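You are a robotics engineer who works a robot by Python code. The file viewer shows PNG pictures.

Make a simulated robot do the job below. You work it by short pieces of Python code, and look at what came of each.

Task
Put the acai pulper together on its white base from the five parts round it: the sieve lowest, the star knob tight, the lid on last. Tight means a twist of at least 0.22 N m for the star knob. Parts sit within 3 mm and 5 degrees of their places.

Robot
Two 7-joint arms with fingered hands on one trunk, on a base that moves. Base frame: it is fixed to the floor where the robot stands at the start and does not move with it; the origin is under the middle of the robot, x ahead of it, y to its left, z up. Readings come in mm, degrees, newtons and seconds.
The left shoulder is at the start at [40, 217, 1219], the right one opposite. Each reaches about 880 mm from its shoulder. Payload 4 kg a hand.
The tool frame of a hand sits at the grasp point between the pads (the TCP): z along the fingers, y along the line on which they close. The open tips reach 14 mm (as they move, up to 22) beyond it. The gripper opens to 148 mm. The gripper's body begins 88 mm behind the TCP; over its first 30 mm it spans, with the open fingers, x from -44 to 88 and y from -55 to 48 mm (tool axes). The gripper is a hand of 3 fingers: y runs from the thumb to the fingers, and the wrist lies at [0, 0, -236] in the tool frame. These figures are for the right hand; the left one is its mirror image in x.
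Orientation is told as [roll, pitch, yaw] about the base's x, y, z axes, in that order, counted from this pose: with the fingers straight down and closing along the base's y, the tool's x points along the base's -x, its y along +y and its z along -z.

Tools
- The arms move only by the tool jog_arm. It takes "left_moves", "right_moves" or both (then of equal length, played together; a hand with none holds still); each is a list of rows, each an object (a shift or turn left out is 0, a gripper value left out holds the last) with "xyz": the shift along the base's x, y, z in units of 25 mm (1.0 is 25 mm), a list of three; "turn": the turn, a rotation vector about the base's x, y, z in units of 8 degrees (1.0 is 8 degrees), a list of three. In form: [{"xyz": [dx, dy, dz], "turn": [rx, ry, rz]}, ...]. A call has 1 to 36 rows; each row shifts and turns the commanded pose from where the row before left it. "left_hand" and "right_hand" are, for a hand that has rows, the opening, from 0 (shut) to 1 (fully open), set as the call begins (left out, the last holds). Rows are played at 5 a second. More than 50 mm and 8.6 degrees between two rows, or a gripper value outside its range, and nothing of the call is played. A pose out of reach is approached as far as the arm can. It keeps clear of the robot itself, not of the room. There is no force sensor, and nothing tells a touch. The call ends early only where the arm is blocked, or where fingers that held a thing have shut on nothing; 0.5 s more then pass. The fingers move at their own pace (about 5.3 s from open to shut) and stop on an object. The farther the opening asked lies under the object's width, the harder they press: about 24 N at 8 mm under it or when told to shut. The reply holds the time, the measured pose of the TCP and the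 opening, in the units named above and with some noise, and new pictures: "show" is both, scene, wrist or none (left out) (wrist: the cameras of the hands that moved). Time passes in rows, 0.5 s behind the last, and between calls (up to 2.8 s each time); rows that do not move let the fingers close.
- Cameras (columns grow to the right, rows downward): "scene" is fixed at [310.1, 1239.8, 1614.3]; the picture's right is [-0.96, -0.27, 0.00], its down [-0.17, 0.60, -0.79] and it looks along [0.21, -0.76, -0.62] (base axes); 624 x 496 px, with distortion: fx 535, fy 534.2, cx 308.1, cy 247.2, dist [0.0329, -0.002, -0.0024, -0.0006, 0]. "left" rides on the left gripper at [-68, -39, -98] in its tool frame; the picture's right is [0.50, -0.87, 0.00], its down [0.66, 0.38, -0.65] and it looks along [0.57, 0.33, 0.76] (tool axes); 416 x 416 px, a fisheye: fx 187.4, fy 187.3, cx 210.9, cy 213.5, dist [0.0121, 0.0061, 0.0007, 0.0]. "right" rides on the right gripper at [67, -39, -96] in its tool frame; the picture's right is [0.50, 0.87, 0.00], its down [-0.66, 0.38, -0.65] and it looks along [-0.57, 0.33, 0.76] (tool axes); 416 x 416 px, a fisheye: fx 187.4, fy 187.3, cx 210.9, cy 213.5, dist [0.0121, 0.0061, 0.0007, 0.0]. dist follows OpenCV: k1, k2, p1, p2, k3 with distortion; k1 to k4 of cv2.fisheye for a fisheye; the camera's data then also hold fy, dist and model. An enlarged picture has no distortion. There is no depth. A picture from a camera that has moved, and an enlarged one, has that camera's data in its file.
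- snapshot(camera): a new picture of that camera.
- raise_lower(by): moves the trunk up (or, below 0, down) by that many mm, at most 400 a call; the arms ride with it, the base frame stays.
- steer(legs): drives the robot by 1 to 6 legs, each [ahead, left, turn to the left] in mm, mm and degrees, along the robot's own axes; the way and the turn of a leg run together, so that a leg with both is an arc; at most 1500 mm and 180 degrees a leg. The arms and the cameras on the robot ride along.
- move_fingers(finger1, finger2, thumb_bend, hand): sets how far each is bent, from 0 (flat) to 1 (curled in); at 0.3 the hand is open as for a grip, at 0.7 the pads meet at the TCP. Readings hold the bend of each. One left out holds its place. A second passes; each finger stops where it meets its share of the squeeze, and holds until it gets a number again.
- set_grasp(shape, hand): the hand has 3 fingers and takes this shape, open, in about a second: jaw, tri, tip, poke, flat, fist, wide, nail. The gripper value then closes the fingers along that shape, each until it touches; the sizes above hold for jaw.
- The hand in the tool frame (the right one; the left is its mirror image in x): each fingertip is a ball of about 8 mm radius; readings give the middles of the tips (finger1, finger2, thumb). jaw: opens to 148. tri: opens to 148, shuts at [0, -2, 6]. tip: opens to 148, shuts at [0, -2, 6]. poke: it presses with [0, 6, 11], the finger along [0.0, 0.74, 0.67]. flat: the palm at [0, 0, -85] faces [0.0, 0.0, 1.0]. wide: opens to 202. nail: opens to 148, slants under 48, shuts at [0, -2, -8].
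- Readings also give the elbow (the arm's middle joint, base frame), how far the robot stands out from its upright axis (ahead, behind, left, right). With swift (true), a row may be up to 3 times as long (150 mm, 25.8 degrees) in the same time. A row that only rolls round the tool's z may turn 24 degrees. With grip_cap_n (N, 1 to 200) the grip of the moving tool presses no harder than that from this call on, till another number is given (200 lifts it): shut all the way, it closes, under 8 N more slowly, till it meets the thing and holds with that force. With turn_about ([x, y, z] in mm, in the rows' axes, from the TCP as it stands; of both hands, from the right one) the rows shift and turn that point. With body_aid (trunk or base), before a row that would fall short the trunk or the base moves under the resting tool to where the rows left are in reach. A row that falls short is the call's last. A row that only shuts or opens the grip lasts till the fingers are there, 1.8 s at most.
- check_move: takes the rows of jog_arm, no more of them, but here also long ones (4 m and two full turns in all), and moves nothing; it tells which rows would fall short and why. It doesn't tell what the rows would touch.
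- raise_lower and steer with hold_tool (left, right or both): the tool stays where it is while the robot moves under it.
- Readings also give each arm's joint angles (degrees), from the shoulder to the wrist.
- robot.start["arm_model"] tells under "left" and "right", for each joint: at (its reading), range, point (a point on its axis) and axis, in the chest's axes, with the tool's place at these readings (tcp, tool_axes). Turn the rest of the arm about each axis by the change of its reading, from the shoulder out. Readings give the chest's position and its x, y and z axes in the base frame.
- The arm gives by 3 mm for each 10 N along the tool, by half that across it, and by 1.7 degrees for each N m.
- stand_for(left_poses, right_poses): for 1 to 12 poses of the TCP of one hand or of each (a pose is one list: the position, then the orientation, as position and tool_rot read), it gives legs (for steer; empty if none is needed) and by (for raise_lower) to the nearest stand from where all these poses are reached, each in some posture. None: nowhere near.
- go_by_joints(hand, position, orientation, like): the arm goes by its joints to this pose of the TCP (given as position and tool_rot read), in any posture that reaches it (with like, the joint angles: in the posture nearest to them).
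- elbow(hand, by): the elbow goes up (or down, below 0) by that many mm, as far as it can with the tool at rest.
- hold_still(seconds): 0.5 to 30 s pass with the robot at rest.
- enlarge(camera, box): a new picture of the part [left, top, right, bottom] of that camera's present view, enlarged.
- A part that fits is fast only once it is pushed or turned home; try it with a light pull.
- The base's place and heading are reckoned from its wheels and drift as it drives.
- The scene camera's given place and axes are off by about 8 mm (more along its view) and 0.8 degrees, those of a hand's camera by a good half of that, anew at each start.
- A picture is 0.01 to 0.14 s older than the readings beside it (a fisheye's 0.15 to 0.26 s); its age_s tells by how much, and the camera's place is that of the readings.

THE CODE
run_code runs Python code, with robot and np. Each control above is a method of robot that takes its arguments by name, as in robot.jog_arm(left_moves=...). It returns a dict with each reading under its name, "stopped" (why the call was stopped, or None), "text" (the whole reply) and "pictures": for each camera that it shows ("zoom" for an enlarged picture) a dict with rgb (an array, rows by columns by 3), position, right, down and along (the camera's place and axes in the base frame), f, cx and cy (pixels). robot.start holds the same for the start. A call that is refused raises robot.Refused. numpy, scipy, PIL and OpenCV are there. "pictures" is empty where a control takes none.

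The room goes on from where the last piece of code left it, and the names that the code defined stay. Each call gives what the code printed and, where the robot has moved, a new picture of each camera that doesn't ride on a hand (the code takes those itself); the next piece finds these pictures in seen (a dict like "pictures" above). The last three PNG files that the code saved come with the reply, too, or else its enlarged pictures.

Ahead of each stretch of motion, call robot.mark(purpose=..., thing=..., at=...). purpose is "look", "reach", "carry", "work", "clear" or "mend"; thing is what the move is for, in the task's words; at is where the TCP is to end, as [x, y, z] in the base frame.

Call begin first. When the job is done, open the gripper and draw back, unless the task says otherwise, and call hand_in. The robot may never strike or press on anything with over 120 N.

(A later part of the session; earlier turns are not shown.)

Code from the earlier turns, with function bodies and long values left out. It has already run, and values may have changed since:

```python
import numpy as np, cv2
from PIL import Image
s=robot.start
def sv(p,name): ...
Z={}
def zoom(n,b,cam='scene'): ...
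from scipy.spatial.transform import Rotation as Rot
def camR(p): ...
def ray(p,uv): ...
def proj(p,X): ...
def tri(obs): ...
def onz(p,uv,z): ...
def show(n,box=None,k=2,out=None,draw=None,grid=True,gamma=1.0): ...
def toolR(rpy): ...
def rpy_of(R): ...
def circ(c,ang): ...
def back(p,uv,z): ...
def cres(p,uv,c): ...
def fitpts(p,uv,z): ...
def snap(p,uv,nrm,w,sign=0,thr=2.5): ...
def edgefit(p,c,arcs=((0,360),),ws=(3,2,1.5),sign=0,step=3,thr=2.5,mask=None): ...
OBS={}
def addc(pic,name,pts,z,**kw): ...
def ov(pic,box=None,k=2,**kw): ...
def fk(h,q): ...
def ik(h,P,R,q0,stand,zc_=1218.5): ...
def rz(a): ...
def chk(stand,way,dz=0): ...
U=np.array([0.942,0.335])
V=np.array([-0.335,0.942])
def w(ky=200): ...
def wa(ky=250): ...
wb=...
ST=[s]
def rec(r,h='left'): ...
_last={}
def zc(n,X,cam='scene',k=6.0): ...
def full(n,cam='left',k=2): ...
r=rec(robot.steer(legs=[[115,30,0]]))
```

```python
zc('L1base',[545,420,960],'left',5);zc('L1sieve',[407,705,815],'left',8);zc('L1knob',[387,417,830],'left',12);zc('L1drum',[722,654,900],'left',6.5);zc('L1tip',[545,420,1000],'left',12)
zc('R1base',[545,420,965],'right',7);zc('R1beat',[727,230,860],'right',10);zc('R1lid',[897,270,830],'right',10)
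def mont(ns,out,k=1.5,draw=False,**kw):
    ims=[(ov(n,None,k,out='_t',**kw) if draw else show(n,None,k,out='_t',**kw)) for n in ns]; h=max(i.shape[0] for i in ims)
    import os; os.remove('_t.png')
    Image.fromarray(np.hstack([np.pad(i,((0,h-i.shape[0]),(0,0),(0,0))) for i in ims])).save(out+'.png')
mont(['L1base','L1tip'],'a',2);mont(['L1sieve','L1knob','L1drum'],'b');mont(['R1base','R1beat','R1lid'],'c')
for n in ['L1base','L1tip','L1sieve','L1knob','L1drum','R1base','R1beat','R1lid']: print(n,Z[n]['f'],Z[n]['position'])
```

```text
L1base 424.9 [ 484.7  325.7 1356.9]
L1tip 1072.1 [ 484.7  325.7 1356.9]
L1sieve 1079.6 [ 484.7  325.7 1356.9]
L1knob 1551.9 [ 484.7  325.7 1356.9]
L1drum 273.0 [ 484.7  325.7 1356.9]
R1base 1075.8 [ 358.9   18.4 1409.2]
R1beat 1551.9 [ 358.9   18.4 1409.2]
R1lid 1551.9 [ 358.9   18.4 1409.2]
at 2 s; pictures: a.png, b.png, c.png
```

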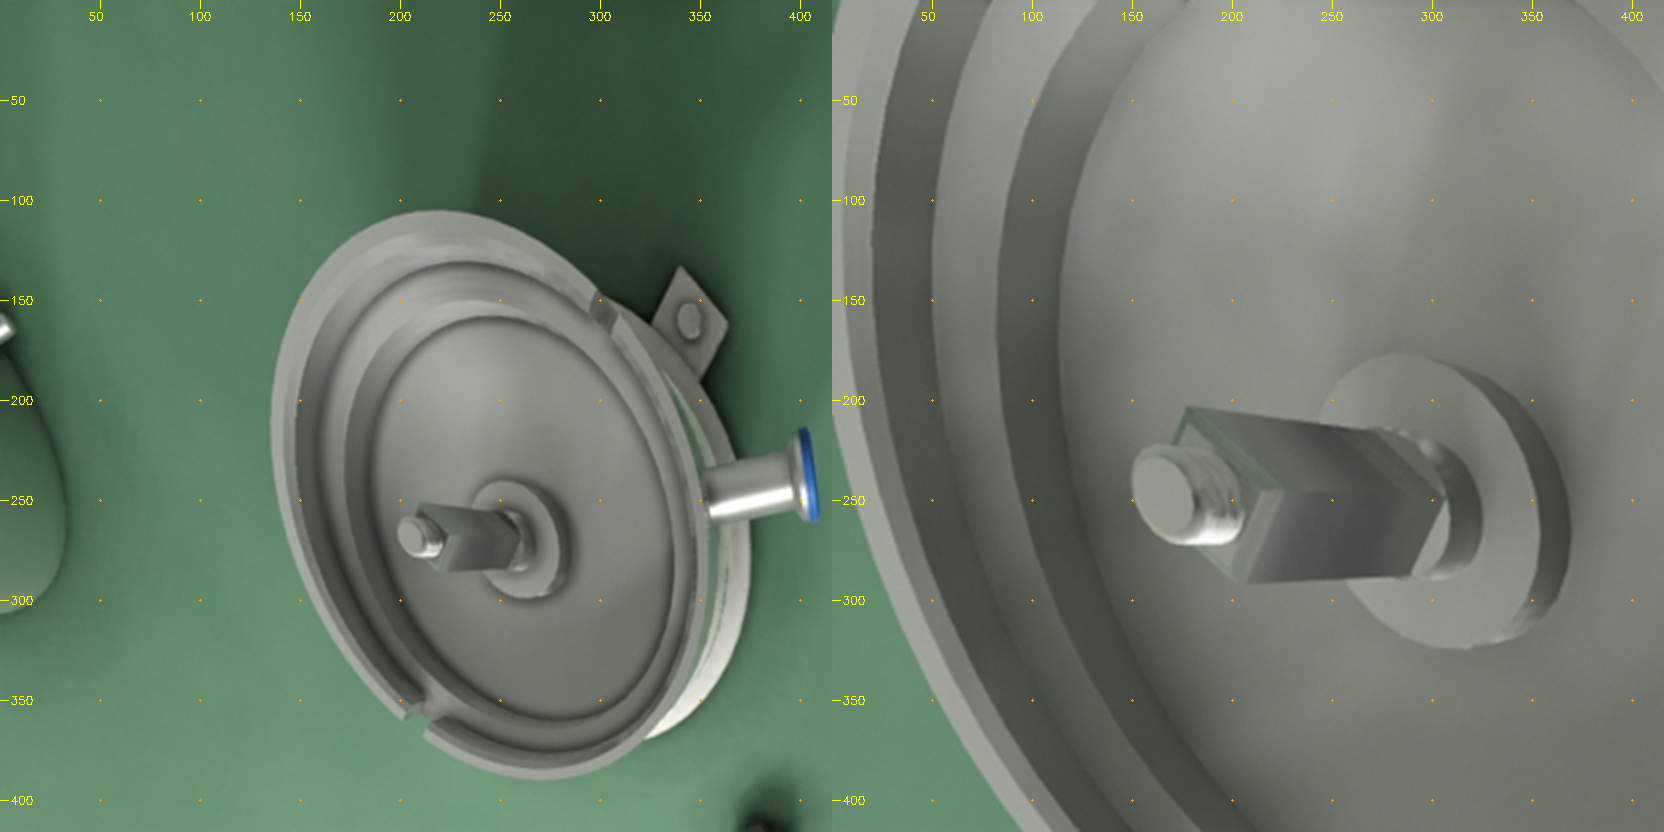

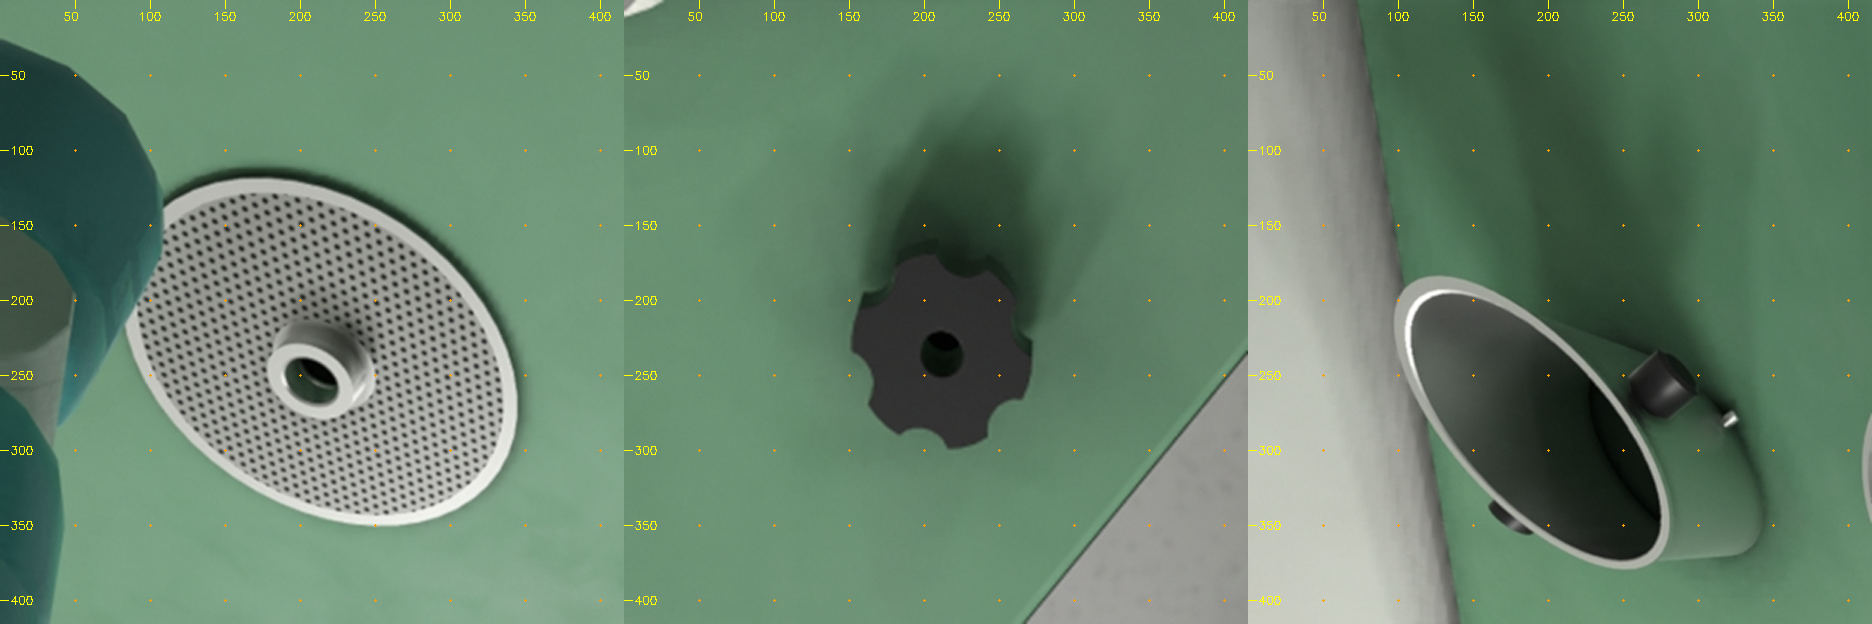

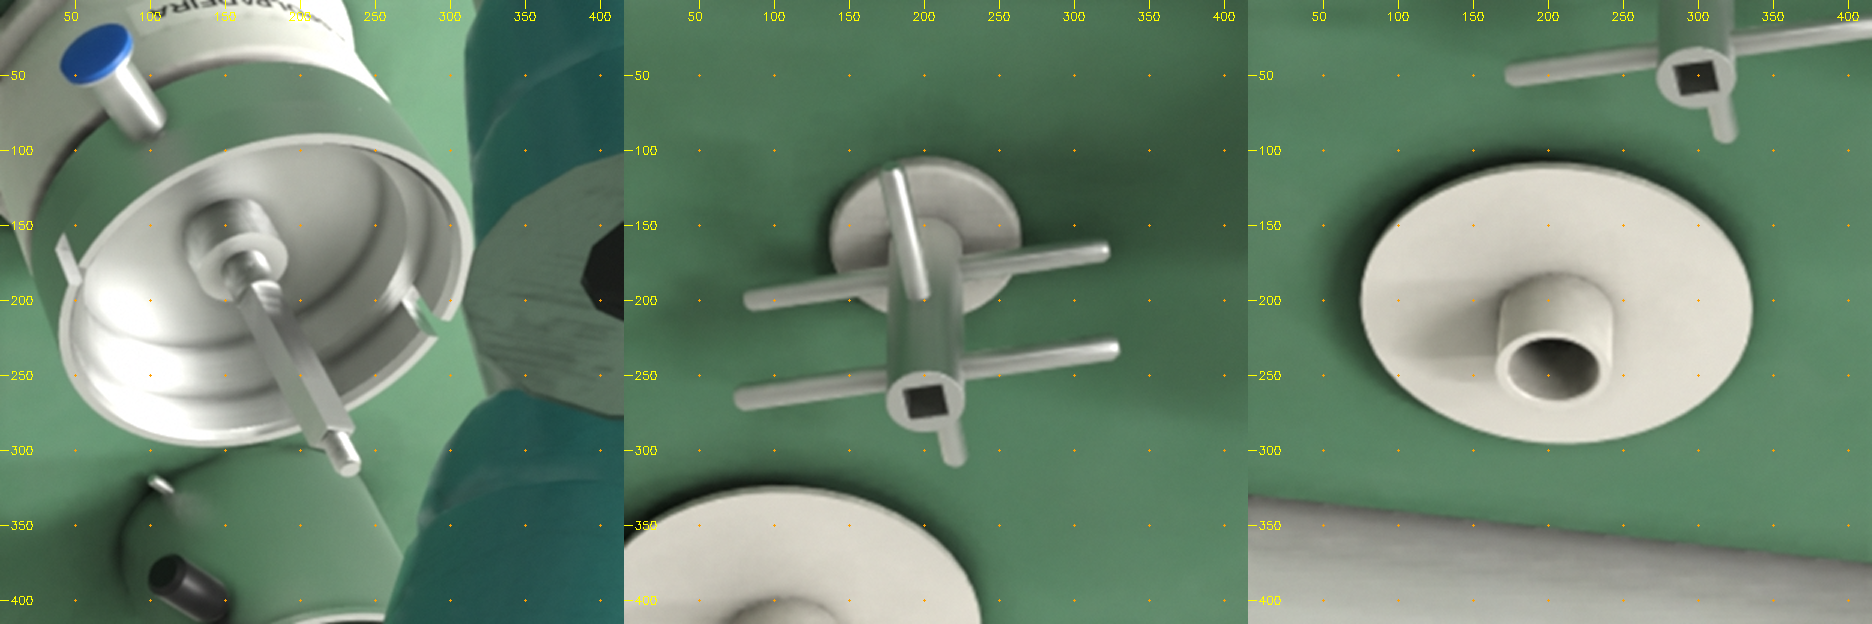

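```python
A=lambda pts,ox,k:[((u-ox)/k,v/k) for u,v in pts]
addc('L1base','rim_o',A([(271,430),(435,210),(540,779),(380,685),(560,258),(620,755)],0,2),956,arcs=((-60,100),(120,165)),ws=(2.5,1.5))
addc('L1tip','tip',A([(1133,488),(1193,502),(1158,457),(1168,533)],832,2),1042,step=8,ws=(2,1.5))
addc('L1tip','boss',A([(1400,354),(1540,540),(1460,648),(1350,585),(1320,410),(1500,425)],832,2),935,ws=(2.5,1.5),thr=1.2)
addc('L1sieve','sv_o',A([(260,178),(517,395),(385,526),(135,360),(430,255),(230,470)],0,1.5),815,ws=(2.5,1.5),sign=-1)
addc('L1sieve','sv_hub',A([(268,372),(354,390),(298,343),(324,419)],0,1.5),828,ws=(2,1.5),sign=-1,step=6)
addc('L1knob','kn_hole',A([(920,354),(964,354),(941,331),(942,377)],624,1.5),833,ws=(2,1.5),sign=1,step=8)
addc('L1drum','dr_o',A([(1395,325),(1440,276),(1669,520),(1625,569),(1560,340),(1480,485)],1248,1.5),924,ws=(2.5,1.5))
addc('R1base','rim_o',A([(320,134),(474,245),(59,335),(200,446),(150,195),(400,375)],0,1.5),956,ws=(2.5,1.5),sign=-1)
addc('R1base','tip',A([(338,468),(359,467),(348,460),(348,476)],0,1.5),1042,ws=(1.5,1.2),step=10)
addc('R1beat','bt_top',A([(887,402),(965,400),(925,371),(926,431)],624,1.5),894,ws=(2,1.5),step=6)
addc('R1lid','lid_o',A([(1361,300),(1752,310),(1550,167),(1560,443),(1420,400),(1700,400)],1248,1.5),822,ws=(2.5,1.5),sign=-1)
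addc('R1lid','lid_i',A([(1508,369),(1600,369),(1553,338),(1554,400)],1248,1.5),850,ws=(2,1.5),sign=1,step=6)
addc('slid','lid_i',[(271,228),(348,219),(315,202),(302,246)],850,sign=1,step=6)
addc('Lbase','rim_o',A([(595,96),(494,230),(770,636),(600,505),(690,135),(864,480)],0,2.5),956,ws=(2.5,1.5),sign=-1)
addc('Rb2','rim_o',A([(570,395),(775,535),(232,620),(430,767),(350,455),(680,680)],0,2.5),956,ws=(2.5,1.5),sign=-1)
addc('Rbeat','lid_o',[(89,288),(255,295),(170,239),(172,347)],822,ws=(2.5,1.5),sign=-1)
addc('Rd2','dr_o',[(111,277),(195,228),(165,306),(240,238),(225,294)],924,ws=(2.5,1.5),sign=-1)
addc('ltip0','sv_o',[(119,165),(170,118),(304,240),(250,150),(295,275)],815,ws=(2.5,1.5),sign=-1,mask=lambda q:q[1]<170 or (q[0]>280 and q[1]<270) or (q[0]<130 and q[1]<200))
PT={('Lbase','kn_hole'):(391,298.5),('Rbase','kn_hole'):(234,53)}
OBJ={'base':[545,420],'sieve':[407,705],'lid':[897,270],'drum':[722,654],'beat':[727,230],'knob':[387,417]}
CIR={'rim_o':['base',956,72],'boss':['base',935,16],'tip':['base',1042,3],'sv_o':['sieve',815,65],'sv_hub':['sieve',828,14],'sv_hole':['sieve',828,9.4],'lid_o':['lid',822,70],'lid_t':['lid',850,20],'lid_i':['lid',850,16],'dr_o':['drum',924,69],'bt_top':['beat',894,11.5],'bt_st':['beat',812,30],'kn_hole':['knob',833,4.3]}
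TP={('stip0',0):(295,268),('stip1',1):(303,268),('stip2',2):(302,266)}  # fingertip balls in scene
STAND={0:0}; REFSTAND=1
def stand_of(st): return STAND.get(st,1)
PAR={}
HELD={}  # object name -> prior sigma; circles then lie in the left tool frame
def drift(P,st):
    k=('drift',stand_of(st))
    if k not in P: return np.eye(3),np.zeros(3)
    d=P[k]; R=rz(d[2]); c=np.array([150.,30,0]); return R,c-R@c+[d[0],d[1],0]
def tool(st,P=None,h='left'):
    P=PAR if P is None else P
    R=toolR(ST[st][h+'_tool_rot']); t=np.array(ST[st][h+'_position'],float)
    e=P.get(('st',h,st),np.zeros(6)); R=Rot.from_rotvec(np.radians(e[3:])).as_matrix()@R; t=t+e[:3]
    D,d=drift(P,st); return D@R,D@t+d
MOUNT={}
def upd_mount():
    for h in('left','right'):
        seen_={}
        for p in Z.values():
            if p.get('cam')==h and 'st' in p: seen_[p['st']]=p
        ts=[];Rs=[]
        for st,p in seen_.items():
            R,t=tool(st,{},h); ts.append(R.T@(p['position']-t)); Rs.append(R.T@camR(p))
        MOUNT[h]=(Rot.from_matrix(np.array(Rs)).mean().as_matrix(),np.mean(ts,0))
upd_mount(); print(MOUNT)
def C(n,P=None):
    P=PAR if P is None else P
    p=dict(Z[n]); h=p.get('cam','scene'); e=P.get(('cam',h),np.zeros(6)); dR=Rot.from_rotvec(np.radians(e[3:])).as_matrix()
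    if h=='scene': R=dR@Rot.from_matrix(camR(p)).as_matrix(); t=p['position']+e[:3]
    else:
        Rt,tt=tool(p['st'],P,h); R=Rt@dR@MOUNT[h][0]; t=tt+Rt@(MOUNT[h][1]+e[:3])
    p['position']=t;p['right'],p['down'],p['along']=R.T; return p
def CT(n,P=None):   # camera in the left tool frame
    p=C(n,P); R,t=tool(Z[n]['st'],P); p['position']=R.T@(p['position']-t)
    for k in('right','down','along'): p[k]=R.T@p[k]
    return p
def cir(name,P=None):
    P=PAR if P is None else P; o=CIR[name][0]
    return np.r_[P.get(('o',o),OBJ[o]),P.get(('c',name),CIR[name][1:])]
EXTRA=[]
def BA(verbose=True):
    pri={('cam','scene'):(np.zeros(6),[7,9,8,.6,.6,.6]),('cam','left'):(np.zeros(6),[3,3,3,.35,.35,.35]),('cam','right'):(np.zeros(6),[3,3,3,.35,.35,.35])}
    used=set()
    for (pic,n) in list(OBS)+list(PT)+list(TP):
        p=Z[pic]; h=p.get('cam','scene'); held=(pic,n) in TP or CIR[n][0] in HELD
        if (pic,n) not in TP: used.add(n)
        for hh in ([h] if h!='scene' else [])+(['left'] if held else []):
            pri[('st',hh,p['st'])]=(np.zeros(6),[.5,.5,.5,.07,.07,.07])
            if stand_of(p['st'])!=REFSTAND: pri[('drift',stand_of(p['st']))]=(np.zeros(3),[4,4,.6])
    for n in used:
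        o=CIR[n][0]; pri[('o',o)]=(np.array(OBJ[o],float),[HELD.get(o,100)]*2); pri[('c',n)]=(np.array(CIR[n][1:],float),[100,100])
    keys=list(pri); ix=np.cumsum([0]+[len(pri[k][0]) for k in keys])
    x0=np.concatenate([PAR.get(k,pri[k][0]) for k in keys]); mu=np.concatenate([pri[k][0] for k in keys]); sg=np.concatenate([pri[k][1] for k in keys])
    un=lambda x:{k:x[ix[i]:ix[i+1]] for i,k in enumerate(keys)}
    terms=[]
    for (pic,n),e in OBS.items():
        e=e[np.linspace(0,len(e)-1,min(len(e),30)).astype(int)]
        def f(P,pic=pic,n=n,e=e):
            r=cres((CT if CIR[n][0] in HELD else C)(pic,P),e,cir(n,P)); return (r-0.5*r.mean())/(0.4*np.sqrt(len(e)/6))
        terms.append(((pic,n),f))
    for (pic,n),uv in PT.items(): terms.append(((pic,n),lambda P,pic=pic,n=n,uv=uv:(proj((CT if CIR[n][0] in HELD else C)(pic,P),cir(n,P)[:3])[0]-uv)/0.8))
    for (pic,i),uv in TP.items(): terms.append(((pic,i),lambda P,pic=pic,i=i,uv=uv:(proj(CT(pic,P),ST[Z[pic]['st']]['left_fingertips'][i])[0]-uv)/5))
    for i,f in enumerate(EXTRA): terms.append((('extra',i),f))
    class Spy(dict):
        def get(s_,k,d=None): s_.log.add(k); return dict.get(s_,k,d)
        def __getitem__(s_,k): s_.log.add(k); return dict.__getitem__(s_,k)
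    x=x0.copy()
    for it in range(8):
        H=np.diag(1/sg**2); g=(x-mu)/sg**2; rs=[]
        for nm,f in terms:
            sp=Spy(un(x)); sp.log=set(); r=np.atleast_1d(f(sp)); cols=[j for i,k in enumerate(keys) if k in sp.log for j in range(ix[i],ix[i+1])]
            J=np.zeros((len(r),len(cols)))
            for a,j in enumerate(cols):
                y=x.copy(); y[j]+=1e-3; J[:,a]=(f(un(y))-r)/1e-3
            w=1/(1+(r@r)/30) if it>1 else 1
            H[np.ix_(cols,cols)]+=w*J.T@J; g[cols]+=w*J.T@r; rs.append((nm,r@r))
        dx=-np.linalg.solve(H,g); x+=dx
        if it>2 and np.abs(dx).max()<0.01: break
    PAR.update(un(x)); SD=un(np.sqrt(np.diag(np.linalg.inv(H))))
    if verbose:
        print('big:',[(n,round(v)) for n,v in rs if v>14])
        for k in sorted(keys,key=str):
            if k[0]!='st' or k[2]==len(ST)-1: print(k,PAR[k],'+-',SD[k])
    return SD
for n in('sdrum',): Z[n]['cam']='scene';Z[n]['st']=0
SD=BA()
```

```text
L1base rim_o [543.25 422.58 956.    74.2 ] (69, 69, 0.19)
L1tip tip [ 543.23  422.45 1042.      3.28] (45, 31, 0.29)
L1tip boss [542.95 422.33 935.    16.45] (120, 97, 0.28)
L1sieve sv_o [404.81 717.81 815.    67.15] (120, 101, 0.32)
L1sieve sv_hub [404.57 717.92 828.    14.55] (60, 50, 0.32)
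L1knob kn_hole [383.38 419.71 833.     4.4 ] (45, 45, 0.17)
L1drum dr_o [732.8  669.35 924.    72.26] (120, 120, 0.33)
R1base rim_o [548.76 416.57 956.    71.67] (120, 106, 0.21)
R1base tip [ 547.96  415.88 1042.      3.37] (36, 24, 0.38)
R1beat bt_top [734.33 230.04 894.    11.44] (60, 54, 0.29)
R1lid lid_o [907.73 270.86 822.    70.22] (120, 104, 0.2)
R1lid lid_i [906.88 270.93 850.    15.86] (60, 60, 0.2)
slid lid_i [893.49 272.78 850.    15.76] (60, 60, 0.3)
Lbase rim_o [546.08 425.11 956.    74.24] (120, 116, 0.25)
Rb2 rim_o [548.59 417.94 956.    71.65] (120, 112, 0.21)
Rbeat lid_o [909.33 272.86 822.    70.56] (120, 94, 0.19)
Rd2 dr_o [731.05 657.24 924.    67.9 ] (120, 67, 0.32)
ltip0 sv_o [407.3  720.08 815.    66.94] (120, 71, 0.24)
{'left': (array([[ 0.5 ,  0.66,  0.57],
       [-0.87,  0.38,  0.33],
       [-0.  , -0.65,  0.76]]), array([-68.98, -39.87, -97.55])), 'right': (array([[ 0.5 , -0.66, -0.57],
       [ 0.87,  0.38,  0.33],
       [-0.  , -0.65,  0.76]]), array([ 66.55, -39.08, -96.29]))}
big: []
('c', 'boss') [944.69  15.8 ] +- [2.04 0.11]
('c', 'bt_st') [824.22  29.62] +- [2.63 0.27]
('c', 'bt_top') [905.09  11.34] +- [2.25 0.13]
('c', 'dr_o') [937.9  68.2] +- [2.1  0.38]
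('c', 'kn_hole') [843.99   4.24] +- [2.51 0.08]
('c', 'lid_i') [863.13  15.68] +- [2.48 0.16]
('c', 'lid_o') [836.14  69.28] +- [2.62 0.39]
('c', 'lid_t') [863.82  19.85] +- [2.48 0.2 ]
('c', 'rim_o') [965.6   71.29] +- [1.94 0.38]
('c', 'sv_hole') [840.45   9.32] +- [2.53 0.11]
('c', 'sv_hub') [840.23  13.88] +- [2.53 0.12]
('c', 'sv_o') [827.27  64.34] +- [2.6  0.35]
('c', 'tip') [1050.7    3.1] +- [1.59 0.06]
('cam', 'left') [-0.13  0.75  4.98  0.47  0.13 -0.19] +- [1.05 1.96 1.22 0.07 0.07 0.19]
('cam', 'right') [ 6.82 -0.26 -6.72 -0.24  0.19 -0.02] +- [1.47 2.5  1.53 0.08 0.07 0.19]
('cam', 'scene') [ -5.36 -14.57   2.25   0.12  -0.55   0.12] +- [3.08 5.2  2.33 0.06 0.04 0.19]
('drift', 0) [ 1.49  0.08 -0.06] +- [0.93 0.91 0.08]
('o', 'base') [539.94 417.08] +- [1.2  2.07]
('o', 'beat') [722.85 230.57] +- [1.95 2.28]
('o', 'drum') [718.27 650.17] +- [2.15 2.79]
('o', 'knob') [385.51 413.73] +- [1.01 2.04]
('o', 'lid') [891.8  270.26] +- [2.75 2.55]
('o', 'sieve') [405.65 699.92] +- [1.51 2.8 ]
('st', 'left', 1) [ 0.03  0.18 -0.37 -0.01  0.01 -0.02] +- [0.46 0.47 0.44 0.06 0.06 0.06]
('st', 'right', 1) [-0.02 -0.13  0.07 -0.02 -0.03  0.01] +- [0.46 0.47 0.44 0.06 0.05 0.06]
at 2 s; pictures: none, as the robot has not moved
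```

```python
from scipy.interpolate import BSpline
CMD=dict(p=np.array([415.7,365.8,1259.2]),r=np.array([-0.1,0.1,0.0]))   # left hand's commanded pose (yaw unwrapped)
def plan(pts,rpy=None,v=40,w=7.5,n=None,round_=40,turn_span=(0,1),p0=None,r0=None):
    p0=CMD['p'] if p0 is None else p0; r0=CMD['r'] if r0 is None else r0
    W=[np.array(p0,float)]+[np.array(p,float) for p in pts]; D=[W[0]]
    for a,b,c in zip(W,W[1:],W[2:]):
        la,lc=np.linalg.norm(a-b),np.linalg.norm(c-b); d=min(round_,la*0.5,lc*0.5)
        A_,C_=b+(a-b)/la*d,b+(c-b)/lc*d
        D+=[(1-t)**2*A_+2*t*(1-t)*b+t*t*C_ for t in np.linspace(0,1,15)]
    D=np.array(D+[W[-1]]); L=np.r_[0,np.cumsum(np.linalg.norm(np.diff(D,axis=0),axis=1)+1e-9)]
    r1=np.array(r0 if rpy is None else rpy,float)
    for N in ([n] if n else range(1,200)):
        t=(np.arange(N)+0.5); ramp=max(min(4,N/2),1); sp=np.sin(np.pi/2*np.minimum(1,np.minimum(t,N-t)/ramp))**1.2
        u=np.r_[0,np.cumsum(sp)]/sp.sum()
        Pp=np.stack([np.interp(u*L[-1],L,D[:,k]) for k in range(3)],1)
        ur=np.clip((u-turn_span[0])/(turn_span[1]-turn_span[0]),0,1)
        Rs=Rot.from_euler('xyz',r0+(r1-r0)*ur[:,None],degrees=True)
        dp=np.diff(Pp,axis=0); dr=np.degrees((Rs[1:]*Rs[:-1].inv()).as_rotvec())
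        if np.linalg.norm(dp,axis=1).max()<=v and np.linalg.norm(dr,axis=1).max()<=w: break
    return [dict(xyz=(a/25).tolist(),turn=(b/8).tolist()) for a,b in zip(dp,dr)],W[-1],r1
def go(pts,rpy=None,hand=None,cap=None,pad=0,check=True,**kw):
    rows,p1,r1=plan(pts,rpy,**kw); rows+= [dict(xyz=[0,0,0])]*pad
    assert len(rows)<=36,len(rows)
    if check:
        t=robot.check_move(left_moves=rows)['text'].split('\n')[0]
        if 'every row' not in t: print('NOT MOVED',t); return None
    a=dict(left_moves=rows)
    if hand is not None: a['left_hand']=hand
    if cap is not None: a['grip_cap_n']=cap
    r=robot.jog_arm(**a); CMD['p']=p1; CMD['r']=r1; r['cmd']=(p1.copy(),r1.copy()); rec(r)
    print('  rows',len(rows),'err',np.array(r['left_position'])-p1,(np.array(r['left_tool_rot'])-r1+180)%360-180); return r
robot.mark(purpose='reach',thing='sieve',at=[405.6,700,848])
r=go([[405.6,690,960],[405.6,700,882]],[0,0,16],hand=0.36,v=36,round_=60)
print(r['text'])
full('l2'); zc('L2hub',[405.6,700,845],'left',3.2); zc('S2',[405.6,700,860],'scene',6)
show('L2hub');show('S2')
```

```text
st 2 t 7.2 stopped None pos [405.5, 696.0, 882.8] rot [0.1, -0.1, 15.9] open 53.0 
  q [21.1, 97.0, -50.0, 84.1, -99.8, 72.9, -107.0] tips [[-29.8, 16.4, 5.7], [30.1, 17.4, 6.7], [0.2, -33.6, 6.3]] chest [118.3, 32.6, 1217.4]
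  rows 18 err [-0.1 -4.   0.8] [ 0.1 -0.1 -0.1]
time: 7.2
left_position: [405.5, 696.0, 882.8]
left_tool_rot: [0.1, -0.1, 15.9]
left_opening: 53.0
left_shape: jaw
left_bend: [0.56, 0.56, 0.55]
left_fingertips: [[-29.8, 16.4, 5.7], [30.1, 17.4, 6.7], [0.2, -33.6, 6.3]]
left_joint angles: [21.1, 97.0, -50.0, 84.1, -99.8, 72.9, -107.0]
left_elbow: [164.1, 611.6, 1244.2]
right_position: [427.4, 58.0, 1311.9]
right_tool_rot: [-0.1, 0.2, 0.0]
right_opening: 147.8
right_shape: jaw
right_bend: [0.3, 0.3, 0.3]
right_fingertips: [[70.5, 40.9, 5.5], [-71.5, 41.1, 5.9], [-0.9, -81.5, 6.2]]
right_joint angles: [128.8, 7.7, -73.1, 93.2, -98.3, 134.0, 137.7]
right_elbow: [432.9, -207.9, 1455.9]
left joints allow a turn about the tool's z of: [60.0, -280.0]
trunk travel left (down, up): [-389.0, 116.0]
robot x, y, heading: [115.9, 27.6, -0.0]
stands out: [397.0, 276.0, 729.0, 296.0]
chest position: [118.3, 32.6, 1217.4]
chest axes: [[1.0, -0.0005, -0.003], [0.0005, 1.0, -0.0026], [0.003, 0.0026, 1.0]]
at 7 s; pictures: scene, l2.png, L2hub.png, S2.png
```

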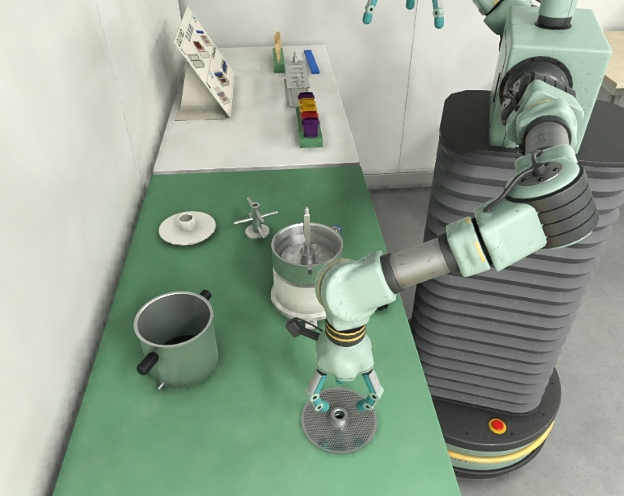

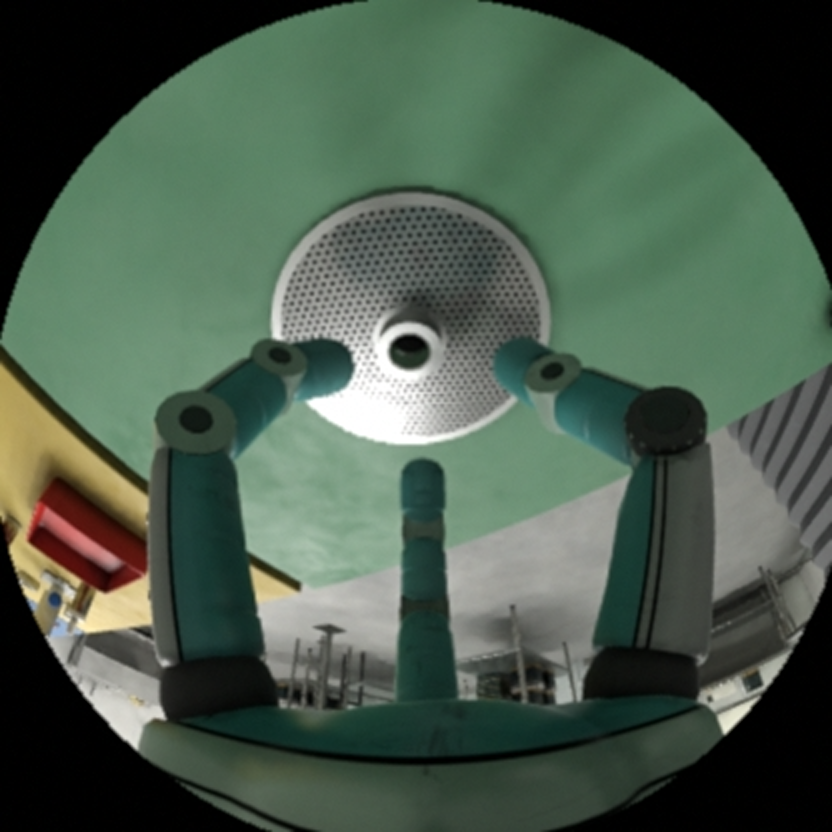

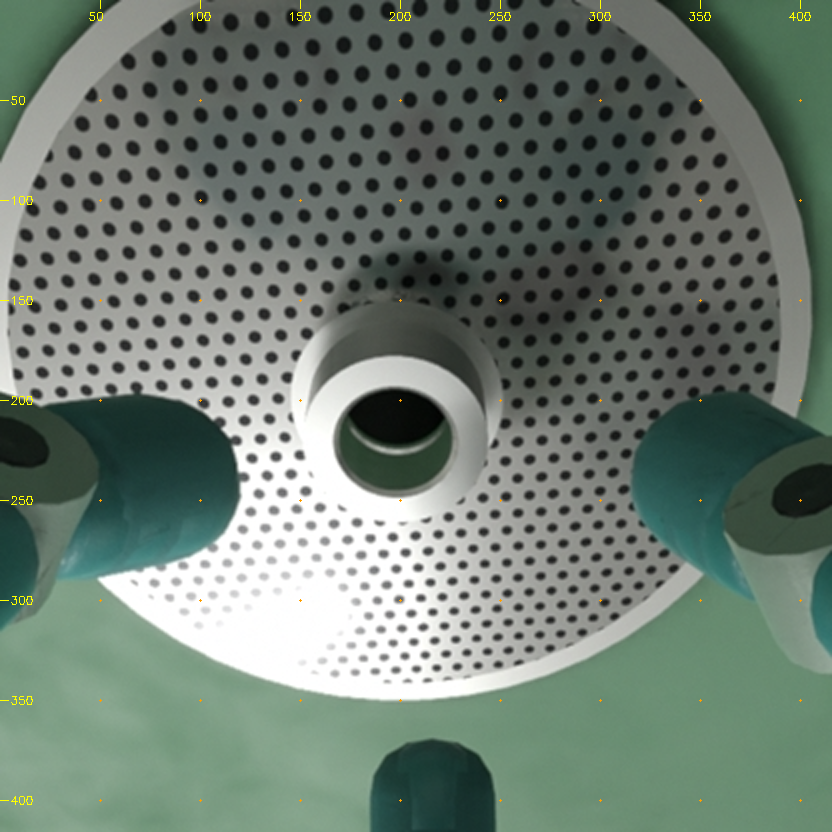

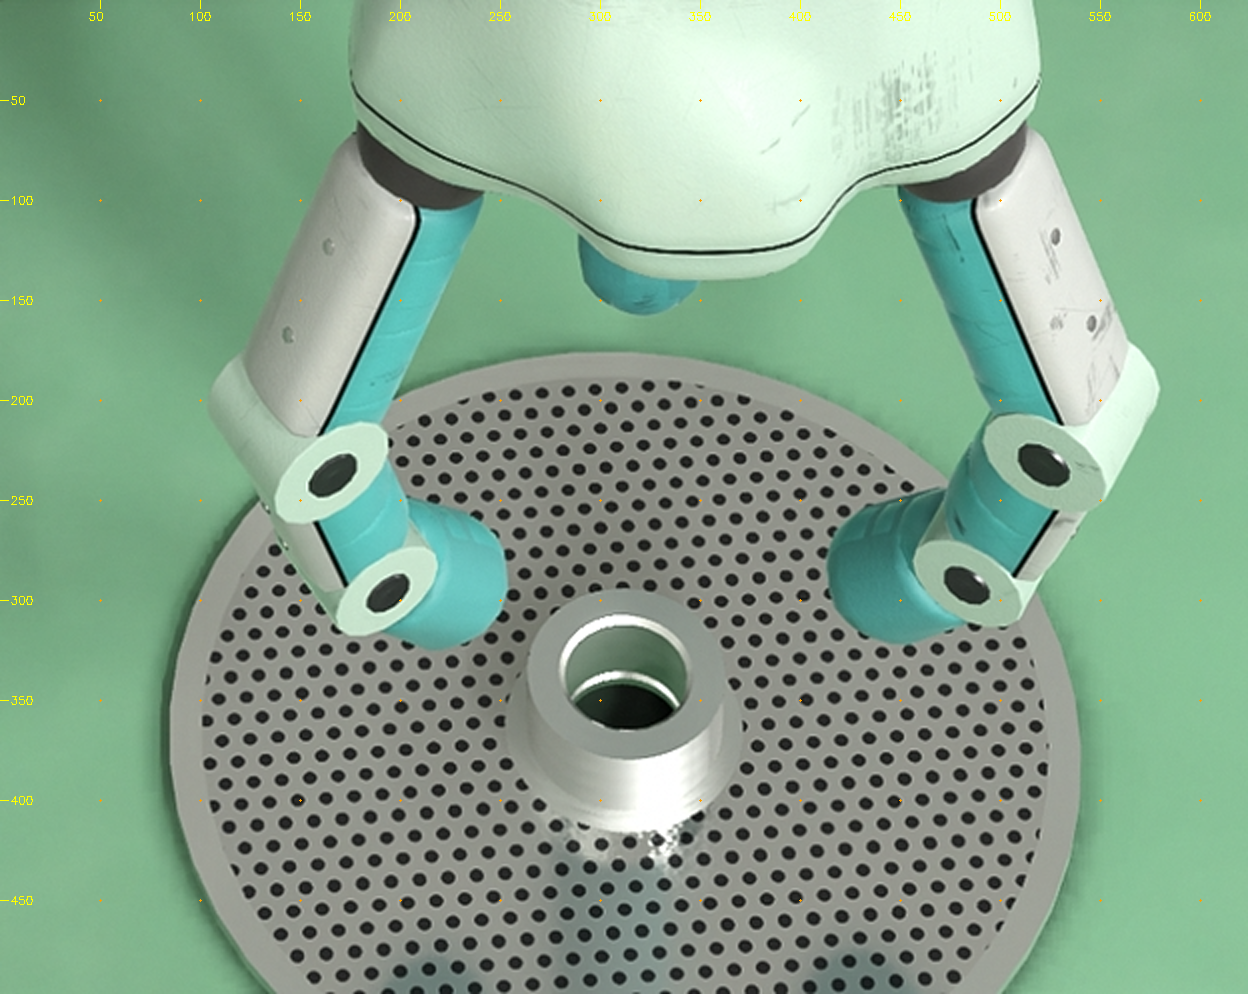

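```python
def camtcp(p,h='left'):
    R=Rot.from_matrix(camR(p)).as_matrix()@MOUNT[h][0].T; return p['position']-R@MOUNT[h][1],rpy_of(R)
print(camtcp(Z['l2']),camtcp(Z['L2hub']),Z['L2hub']['age_s'])
zc('L2hub_b',[405.6,700,845],'left',3.2); zc('S2_b',[405.6,700,860],'scene',6);print(camtcp(Z['L2hub_b']))
def shift(a,b,box=None):
    f=lambda n:cv2.cvtColor(Z[n]['rgb'],cv2.COLOR_RGB2GRAY).astype(np.float32)
    A_,B_=f(a),f(b)
    if box: l,t,r,bb=box; A_=A_[t:bb,l:r];B_=B_[t:bb,l:r]
    return cv2.phaseCorrelate(A_.copy(),B_.copy(),cv2.createHanningWindow(A_.shape[::-1],cv2.CV_32F))
print(shift('L2hub','L2hub_b',[120,20,300,320]),shift('S2','S2_b',[400,0,600,200]))
print(robot.check_move(left_moves=[dict(xyz=[0,0,0])])['text'])
zc('L2all',[405.6,700,845],'left',2.0)
print(addc('L2hub_b','sv_hole',A([(334,440),(457,440),(395,386),(395,498)],0,2),840,sign=1,step=5))
addc('L2hub_b','sv_hub',A([(305,435),(487,435),(395,355),(395,521)],0,2),840,sign=-1,step=5)
c=fitpts(Z['L2hub_b'],A([(811,310),(400,700),(110,588),(700,578),(120,5),(700,20)],0,2),827); print(c)
addc('L2all','sv_o',proj(Z['L2all'],circ(c,np.arange(0,360,60))),827,sign=-1)
show('L2all',None,2.5,draw=[OBS[('L2all','sv_o')],proj(CT('L2all'),ST[2]['left_fingertips'])])
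show('S2_b',[90,90,590,420],2.5,draw=[proj(CT('S2_b'),ST[2]['left_fingertips'])])
```

```text
(array([403.65, 699.29, 882.89]), array([ 0.01, -0.14, 15.93])) (array([403.65, 699.29, 882.89]), array([ 0.01, -0.14, 15.93])) 0.24
(array([403.65, 699.29, 882.89]), array([ 0.01, -0.14, 15.93]))
((0.010364284802989232, 0.017056975421297693), 0.9461871976499204) ((-0.001932384781497376, -0.014445039333097043), 0.9682001572608948)
every row is in reach
left fingertips at the last pose, as now bent (base frame): [[430.0, 723.0, 877.0], [372.0, 707.0, 877.0], [415.0, 666.0, 877.0]]
L2hub_b sv_hole [405.29 704.15 840.     9.37] (72, 58, 0.11)
[405.29 704.15 840.     9.37]
L2hub_b sv_hub [405.43 704.   840.    14.12] (72, 45, 0.26)
[405.04 704.19 827.    65.24]
L2all sv_o [405.52 704.42 827.    65.37] (120, 100, 0.33)
at 7 s; pictures: scene, L2all.png, S2_b.png
```

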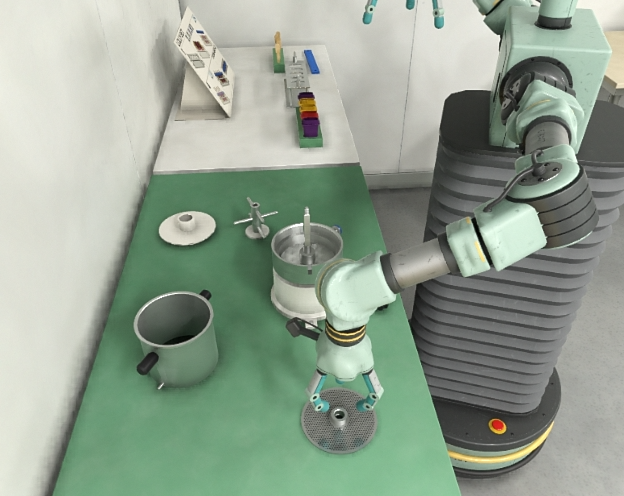

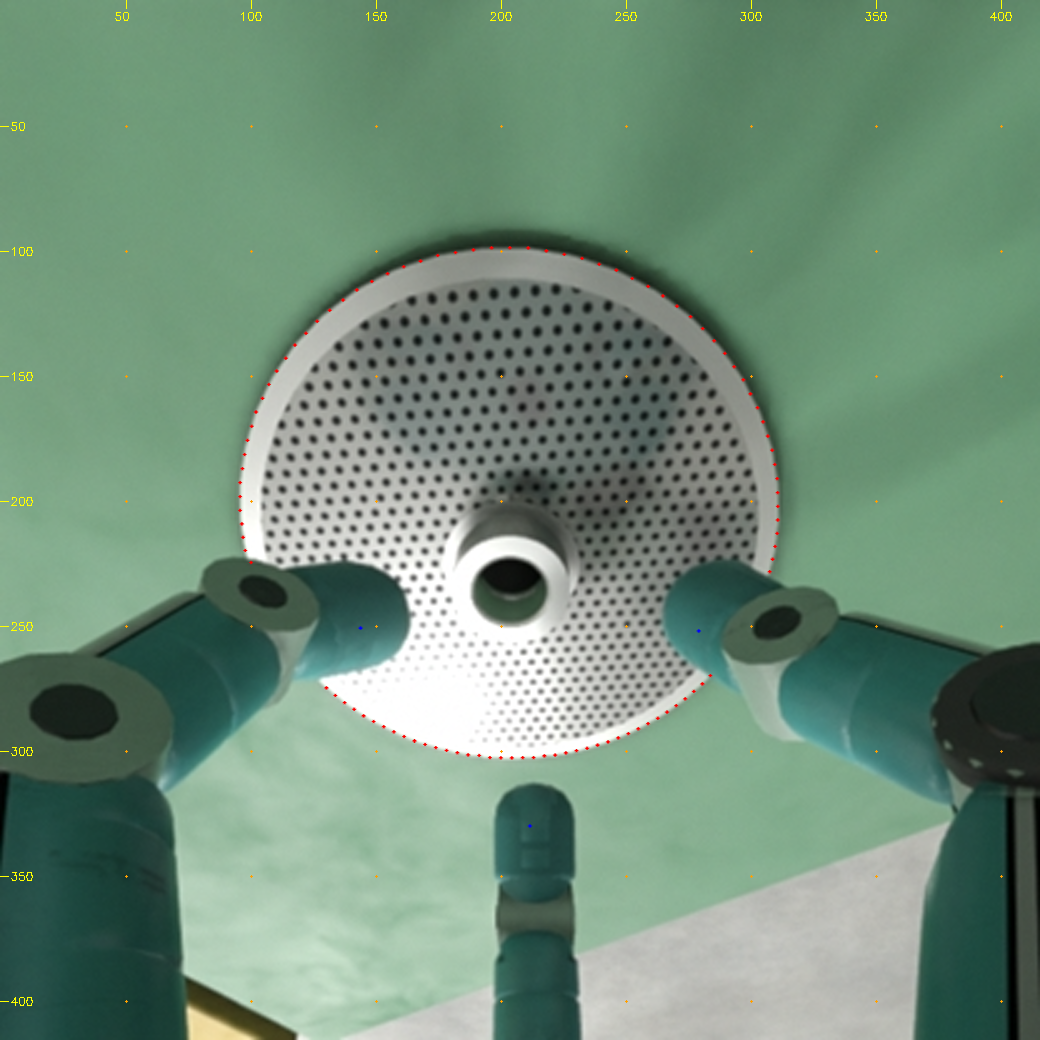

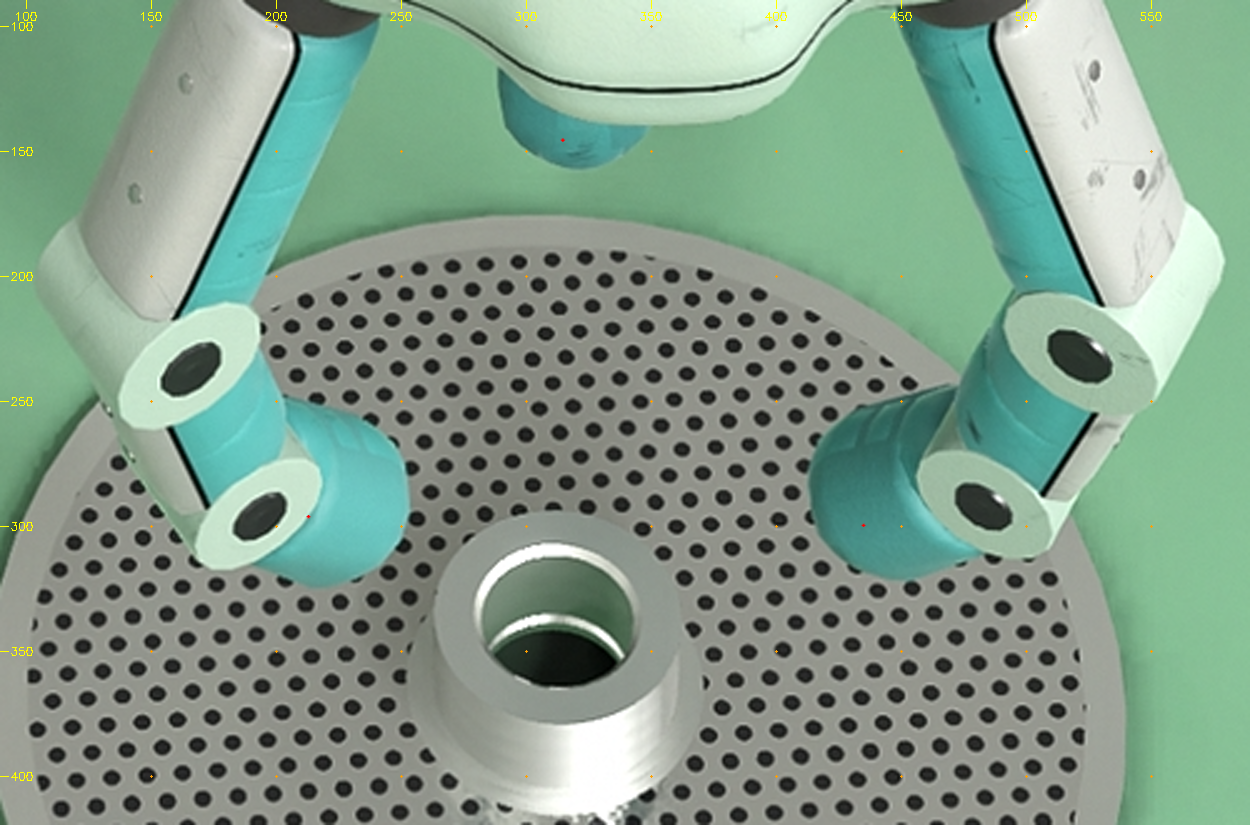

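```python
from scipy import ndimage as ndi
def blob(n,uv,rad):
    g=Z[n]['rgb'].astype(float)[...,1]; u,v=[int(round(x)) for x in uv]
    yy,xx=np.mgrid[:g.shape[0],:g.shape[1]]; m=np.hypot(xx-u,yy-v)<rad
    lo=np.median(g[v-2:v+3,u-2:u+3]); hi=np.percentile(g[m],80)
    L,_=ndi.label((g<(lo+hi)/2)&m); k=(L==L[v,u]).astype(np.uint8)
    hull=cv2.convexHull(np.argwhere(k)[:,::-1].astype(np.float32)); M=cv2.moments(hull)
    return np.array([M['m10'],M['m01']])/M['m00']
FA=np.radians([150,30,270.]); FE=np.c_[np.cos(FA),np.sin(FA),0*FA]; FT=np.c_[-np.sin(FA),np.cos(FA),0*FA]
HUB={}
def hub(n,i,kind,uv,rad):
    q=blob(n,uv,rad); HUB[(n,i,kind)]=q; print(n,i,kind,q,q-uv)
hub('S2_b',0,'d',(194,296),19);hub('S2_b',1,'d',(483,292),19);hub('S2_b',0,'p',(166,237),21);hub('S2_b',1,'p',(521,232),21)
hub('L2all',0,'d',(105,236),14);hub('L2all',2,'d',(310,248),14);hub('L2all',0,'p',(29,285),25)
hub('stip0',0,'d',(332,203),20);hub('stip1',1,'d',(286,193),20)
hub('ltip0',0,'d',(177,266),42);hub('ltip2',2,'d',(249,257),42)
def cmdpose(h='left'):
    ps=[]
    for d in (0,0.25,0.5,0.75):
        t=np.array(robot.check_move(**{h+'_moves':[dict(xyz=[d/25]*3)]})[h+' fingertips at the last pose, as now bent (base frame)'])
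        ps.append(t.mean(0)-d)
    return np.mean(ps,0)-toolR(ST[-1][h+'_tool_rot'])@np.mean(ST[-1][h+'_fingertips'],0)
print('cmd',cmdpose(),CMD)
MOUNT['left']=(MOUNT['left'][0],np.array([-68.3,-39.3,-97.7])); MOUNT['right']=(MOUNT['right'][0],np.array([66.7,-39,-96.2]))
def fuse(st=None):
    st=len(ST)-1 if st is None else st; r=ST[st]
    for h in('left','right'):
        ps=[np.array(r[h+'_position'])]; Rs=[toolR(r[h+'_tool_rot'])]; w=[1]
        q=[p for p in Z.values() if p.get('cam')==h and p.get('st')==st]
        if not q and st==len(ST)-1: q=[robot.snapshot(camera=h)['pictures'][h]]
        if q: a,b=camtcp(q[-1],h); ps.append(a); Rs.append(toolR(b)); w.append(1.5)
        if st==len(ST)-1 and h=='left': r['cp']=cmdpose(); print('read/cam/cmd',ps[0],ps[-1],r['cp'],'rot',r[h+'_tool_rot'],rpy_of(Rs[-1]))
        if h=='left' and 'cp' in r and np.linalg.norm(r['cp']-np.mean(ps,0))<2.5: ps.append(r['cp']); w.append(2)
        r[h+'_P']=np.average(ps,0,w); r[h+'_R']=Rot.from_matrix(np.array(Rs)).mean().as_matrix()
for i in range(3): fuse(i)
def tool(st,P=None,h='left'):
    P=PAR if P is None else P
    if h+'_P' not in ST[st]: fuse(st)
    R=ST[st][h+'_R']; t=ST[st][h+'_P']
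    e=P.get(('st',h,st),np.zeros(6)); R=Rot.from_rotvec(np.radians(e[3:])).as_matrix()@R; t=t+e[:3]
    D,d=drift(P,st); return D@R,D@t+d
def hubpos(P,n,i,kind,p):
    st=Z[n]['st']; tips=np.array(ST[st]['left_fingertips']); rr=(tips*FE).sum(1)
    rz_=P.get(('hub',kind,st),np.array([rr.mean()+10,-10.]) if kind=='d' else np.array([65,-35.]))
    w=P.get(('w',kind),[9.])[0]*np.sign(FT[i]@p['position'])
    return FE[i]*(rz_[0]+(rr[i]-rr.mean())*(0.7 if kind=='d' else 0.3))+FT[i]*w+[0,0,rz_[1]]
class Spy(dict):
    def get(s_,k,d=None): s_.log.add(k); return dict.get(s_,k,d)
    def __getitem__(s_,k): s_.log.add(k); return dict.__getitem__(s_,k)
def BA(verbose=True,only=None):
    pri={('cam','scene'):(np.zeros(6),[7,9,8,.6,.6,.6]),('cam','left'):(np.zeros(6),[4,4,4,.35,.35,.35]),('cam','right'):(np.zeros(6),[4,4,4,.35,.35,.35])}
    used=set()
    for (pic,n) in list(OBS)+list(PT)+list(TP)+[k[:2] for k in HUB]:
        p=Z[pic]; h=p.get('cam','scene'); held=n not in CIR or CIR[n][0] in HELD
        if n in CIR: used.add(n)
        for hh in ([h] if h!='scene' else [])+(['left'] if held else []):
            pri[('st',hh,p['st'])]=(np.zeros(6),[.7,.7,.6,.08,.08,.08])
            if stand_of(p['st'])!=REFSTAND: pri[('drift',stand_of(p['st']))]=(np.zeros(3),[4,4,.6])
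    for n in used:
        o=CIR[n][0]; pri[('o',o)]=(np.array(OBJ[o],float),[HELD.get(o,100)]*2); pri[('c',n)]=(np.array(CIR[n][1:],float),[100,100])
    for (n,i,kind) in HUB:
        pri[('hub',kind,Z[n]['st'])]=(np.array([55.,-20]),[50,50]); pri[('w',kind)]=(np.array([9.]),[3])
    keys=list(pri); ix=np.cumsum([0]+[len(pri[k][0]) for k in keys])
    x0=np.concatenate([PAR.get(k,pri[k][0]) for k in keys]); mu=np.concatenate([pri[k][0] for k in keys]); sg=np.concatenate([pri[k][1] for k in keys])
    un=lambda x:{k:x[ix[i]:ix[i+1]] for i,k in enumerate(keys)}
    terms=[]
    for (pic,n),e in OBS.items():
        e=e[np.linspace(0,len(e)-1,min(len(e),30)).astype(int)]
        def f(P,pic=pic,n=n,e=e):
            r=cres((CT if CIR[n][0] in HELD else C)(pic,P),e,cir(n,P)); return (r-0.5*r.mean())/(0.4*np.sqrt(len(e)/6))
        terms.append(((pic,n),f))
    for (pic,n),uv in PT.items(): terms.append(((pic,n),lambda P,pic=pic,n=n,uv=uv:(proj((CT if CIR[n][0] in HELD else C)(pic,P),cir(n,P)[:3])[0]-uv)/0.8))
    for (pic,i),uv in TP.items(): terms.append(((pic,i),lambda P,pic=pic,i=i,uv=uv:(proj(CT(pic,P),ST[Z[pic]['st']]['left_fingertips'][i])[0]-uv)/5))
    for (n,i,kind),uv in HUB.items():
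        def f(P,n=n,i=i,kind=kind,uv=uv):
            p=CT(n,P); X=hubpos(P,n,i,kind,p); return (proj(p,X)[0]-uv)/(0.3*p['f']/((X-p['position'])@p['along']))
        terms.append(((n,i,kind),f))
    for i,f in enumerate(EXTRA): terms.append((('extra',i),f))
    x=x0.copy()
    for it in range(8):
        H=np.diag(1/sg**2); g=(x-mu)/sg**2; rs=[]
        for nm,f in terms:
            sp=Spy(un(x)); sp.log=set(); r=np.atleast_1d(f(sp)); cols=[j for i,k in enumerate(keys) if k in sp.log for j in range(ix[i],ix[i+1])]
            J=np.zeros((len(r),len(cols))); y=x.copy(); Py=un(y)
            for a,j in enumerate(cols):
                y[j]+=1e-3; J[:,a]=(f(Py)-r)/1e-3; y[j]-=1e-3
            w=1/(1+(r@r)/30) if it>1 else 1
            H[np.ix_(cols,cols)]+=w*J.T@J; g[cols]+=w*J.T@r; rs.append((nm,r@r))
        dx=-np.linalg.solve(H,g); x+=dx
        if it>2 and np.abs(dx).max()<0.02: break
    PAR.update(un(x)); SD=un(np.sqrt(np.diag(np.linalg.inv(H))))
    print('big:',[(n,round(v)) for n,v in rs if v>10])
    for k in sorted(keys,key=str):
        if (k[0]=='st' and k[2]==len(ST)-1) or (k[0]!='st' and (only is None or k[0]=='cam' or any(o in str(k) for o in only))): print(k,PAR[k],'+-',SD[k])
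    return SD
TP.update({('L2all',1):(213.5,332),('L2all',0):(140,247),('L2all',2):(288,246)})
SD=BA()
Rt,tt=tool(2); print('hub top - tcp',cir('sv_hub')[:3]-tt,'plate',cir('sv_o')[2]-tt[2],tt)
```

```text
S2_b 0 d [193.72 296.22] [-0.28  0.22]
S2_b 1 d [482.57 292.31] [-0.43  0.31]
S2_b 0 p [165.93 237.46] [-0.07  0.46]
S2_b 1 p [521.12 232.25] [0.12 0.25]
L2all 0 d [104.81 236.08] [-0.19  0.08]
L2all 2 d [310.25 248.73] [0.25 0.73]
L2all 0 p [ 29.13 284.49] [ 0.13 -0.51]
stip0 0 d [331.46 200.76] [-0.54 -2.24]
stip1 1 d [285.71 193.88] [-0.29  0.88]
ltip0 0 d [176.95 265.83] [-0.05 -0.17]
ltip2 2 d [248.75 255.78] [-0.25 -1.22]
cmd [405.88 698.84 883.19] {'p': array([405.6, 700. , 882. ]), 'r': array([ 0.,  0., 16.])}
read/cam/cmd [405.5 696.  882.8] [404.46 698.93 882.74] [405.88 698.84 883.19] rot [0.1, -0.1, 15.9] [ 0.01 -0.14 15.93]
big: [(('Rd2', 'dr_o'), 12), (('L2all', 2, 'd'), 490)]
('c', 'boss') [942.42  15.92] +- [0.96 0.07]
('c', 'bt_st') [821.07  29.85] +- [1.18 0.23]
('c', 'bt_top') [902.58  11.44] +- [1.08 0.12]
('c', 'dr_o') [935.46  68.74] +- [0.99 0.17]
('c', 'kn_hole') [840.94   4.27] +- [1.05 0.08]
('c', 'lid_i') [860.28  15.81] +- [1.18 0.14]
('c', 'lid_o') [833.08  69.84] +- [1.22 0.18]
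('c', 'lid_t') [860.98  20.01] +- [1.19 0.17]
('c', 'rim_o') [963.5   71.86] +- [0.95 0.15]
('c', 'sv_hole') [837.24   9.34] +- [1.05 0.08]
('c', 'sv_hub') [836.99  14.  ] +- [1.05 0.08]
('c', 'sv_o') [823.94  64.88] +- [1.07 0.15]
('c', 'tip') [1049.26    3.13] +- [0.89 0.06]
('cam', 'left') [-0.55  1.76  4.13  0.48  0.11  0.14] +- [0.34 0.27 0.82 0.07 0.06 0.1 ]
('cam', 'right') [ 9.59 -0.76 -8.55 -0.22  0.2   0.31] +- [1.16 1.33 1.32 0.09 0.08 0.13]
('cam', 'scene') [-1.44 -5.11  4.86  0.08 -0.54 -0.23] +- [1.42 1.42 1.37 0.05 0.04 0.1 ]
('drift', 0) [ 0.02 -0.16 -0.05] +- [0.83 0.98 0.09]
('hub', 'd', 0) [ 78.48 -15.66] +- [0.24 0.8 ]
('hub', 'd', 2) [ 49.12 -11.27] +- [0.25 0.96]
('hub', 'p', 2) [ 58.22 -43.81] +- [0.26 0.97]
('o', 'base') [540.74 418.29] +- [0.59 0.57]
('o', 'beat') [723.95 229.09] +- [0.95 0.91]
('o', 'drum') [721.88 652.13] +- [0.77 0.76]
('o', 'knob') [385.07 415.79] +- [0.56 0.56]
('o', 'lid') [894.48 268.06] +- [1.16 1.11]
('o', 'sieve') [407.09 704.12] +- [0.57 0.61]
('st', 'left', 2) [ 0.11 -0.05  0.23  0.03 -0.04  0.04] +- [0.57 0.58 0.54 0.07 0.07 0.08]
('w', 'd') [8.76] +- [0.35]
('w', 'p') [9.62] +- [0.5]
hub top - tcp [  1.66   5.93 -46.2 ] plate -59.24041733603815 [405.43 698.18 883.18]
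at 7 s; pictures: scene
```

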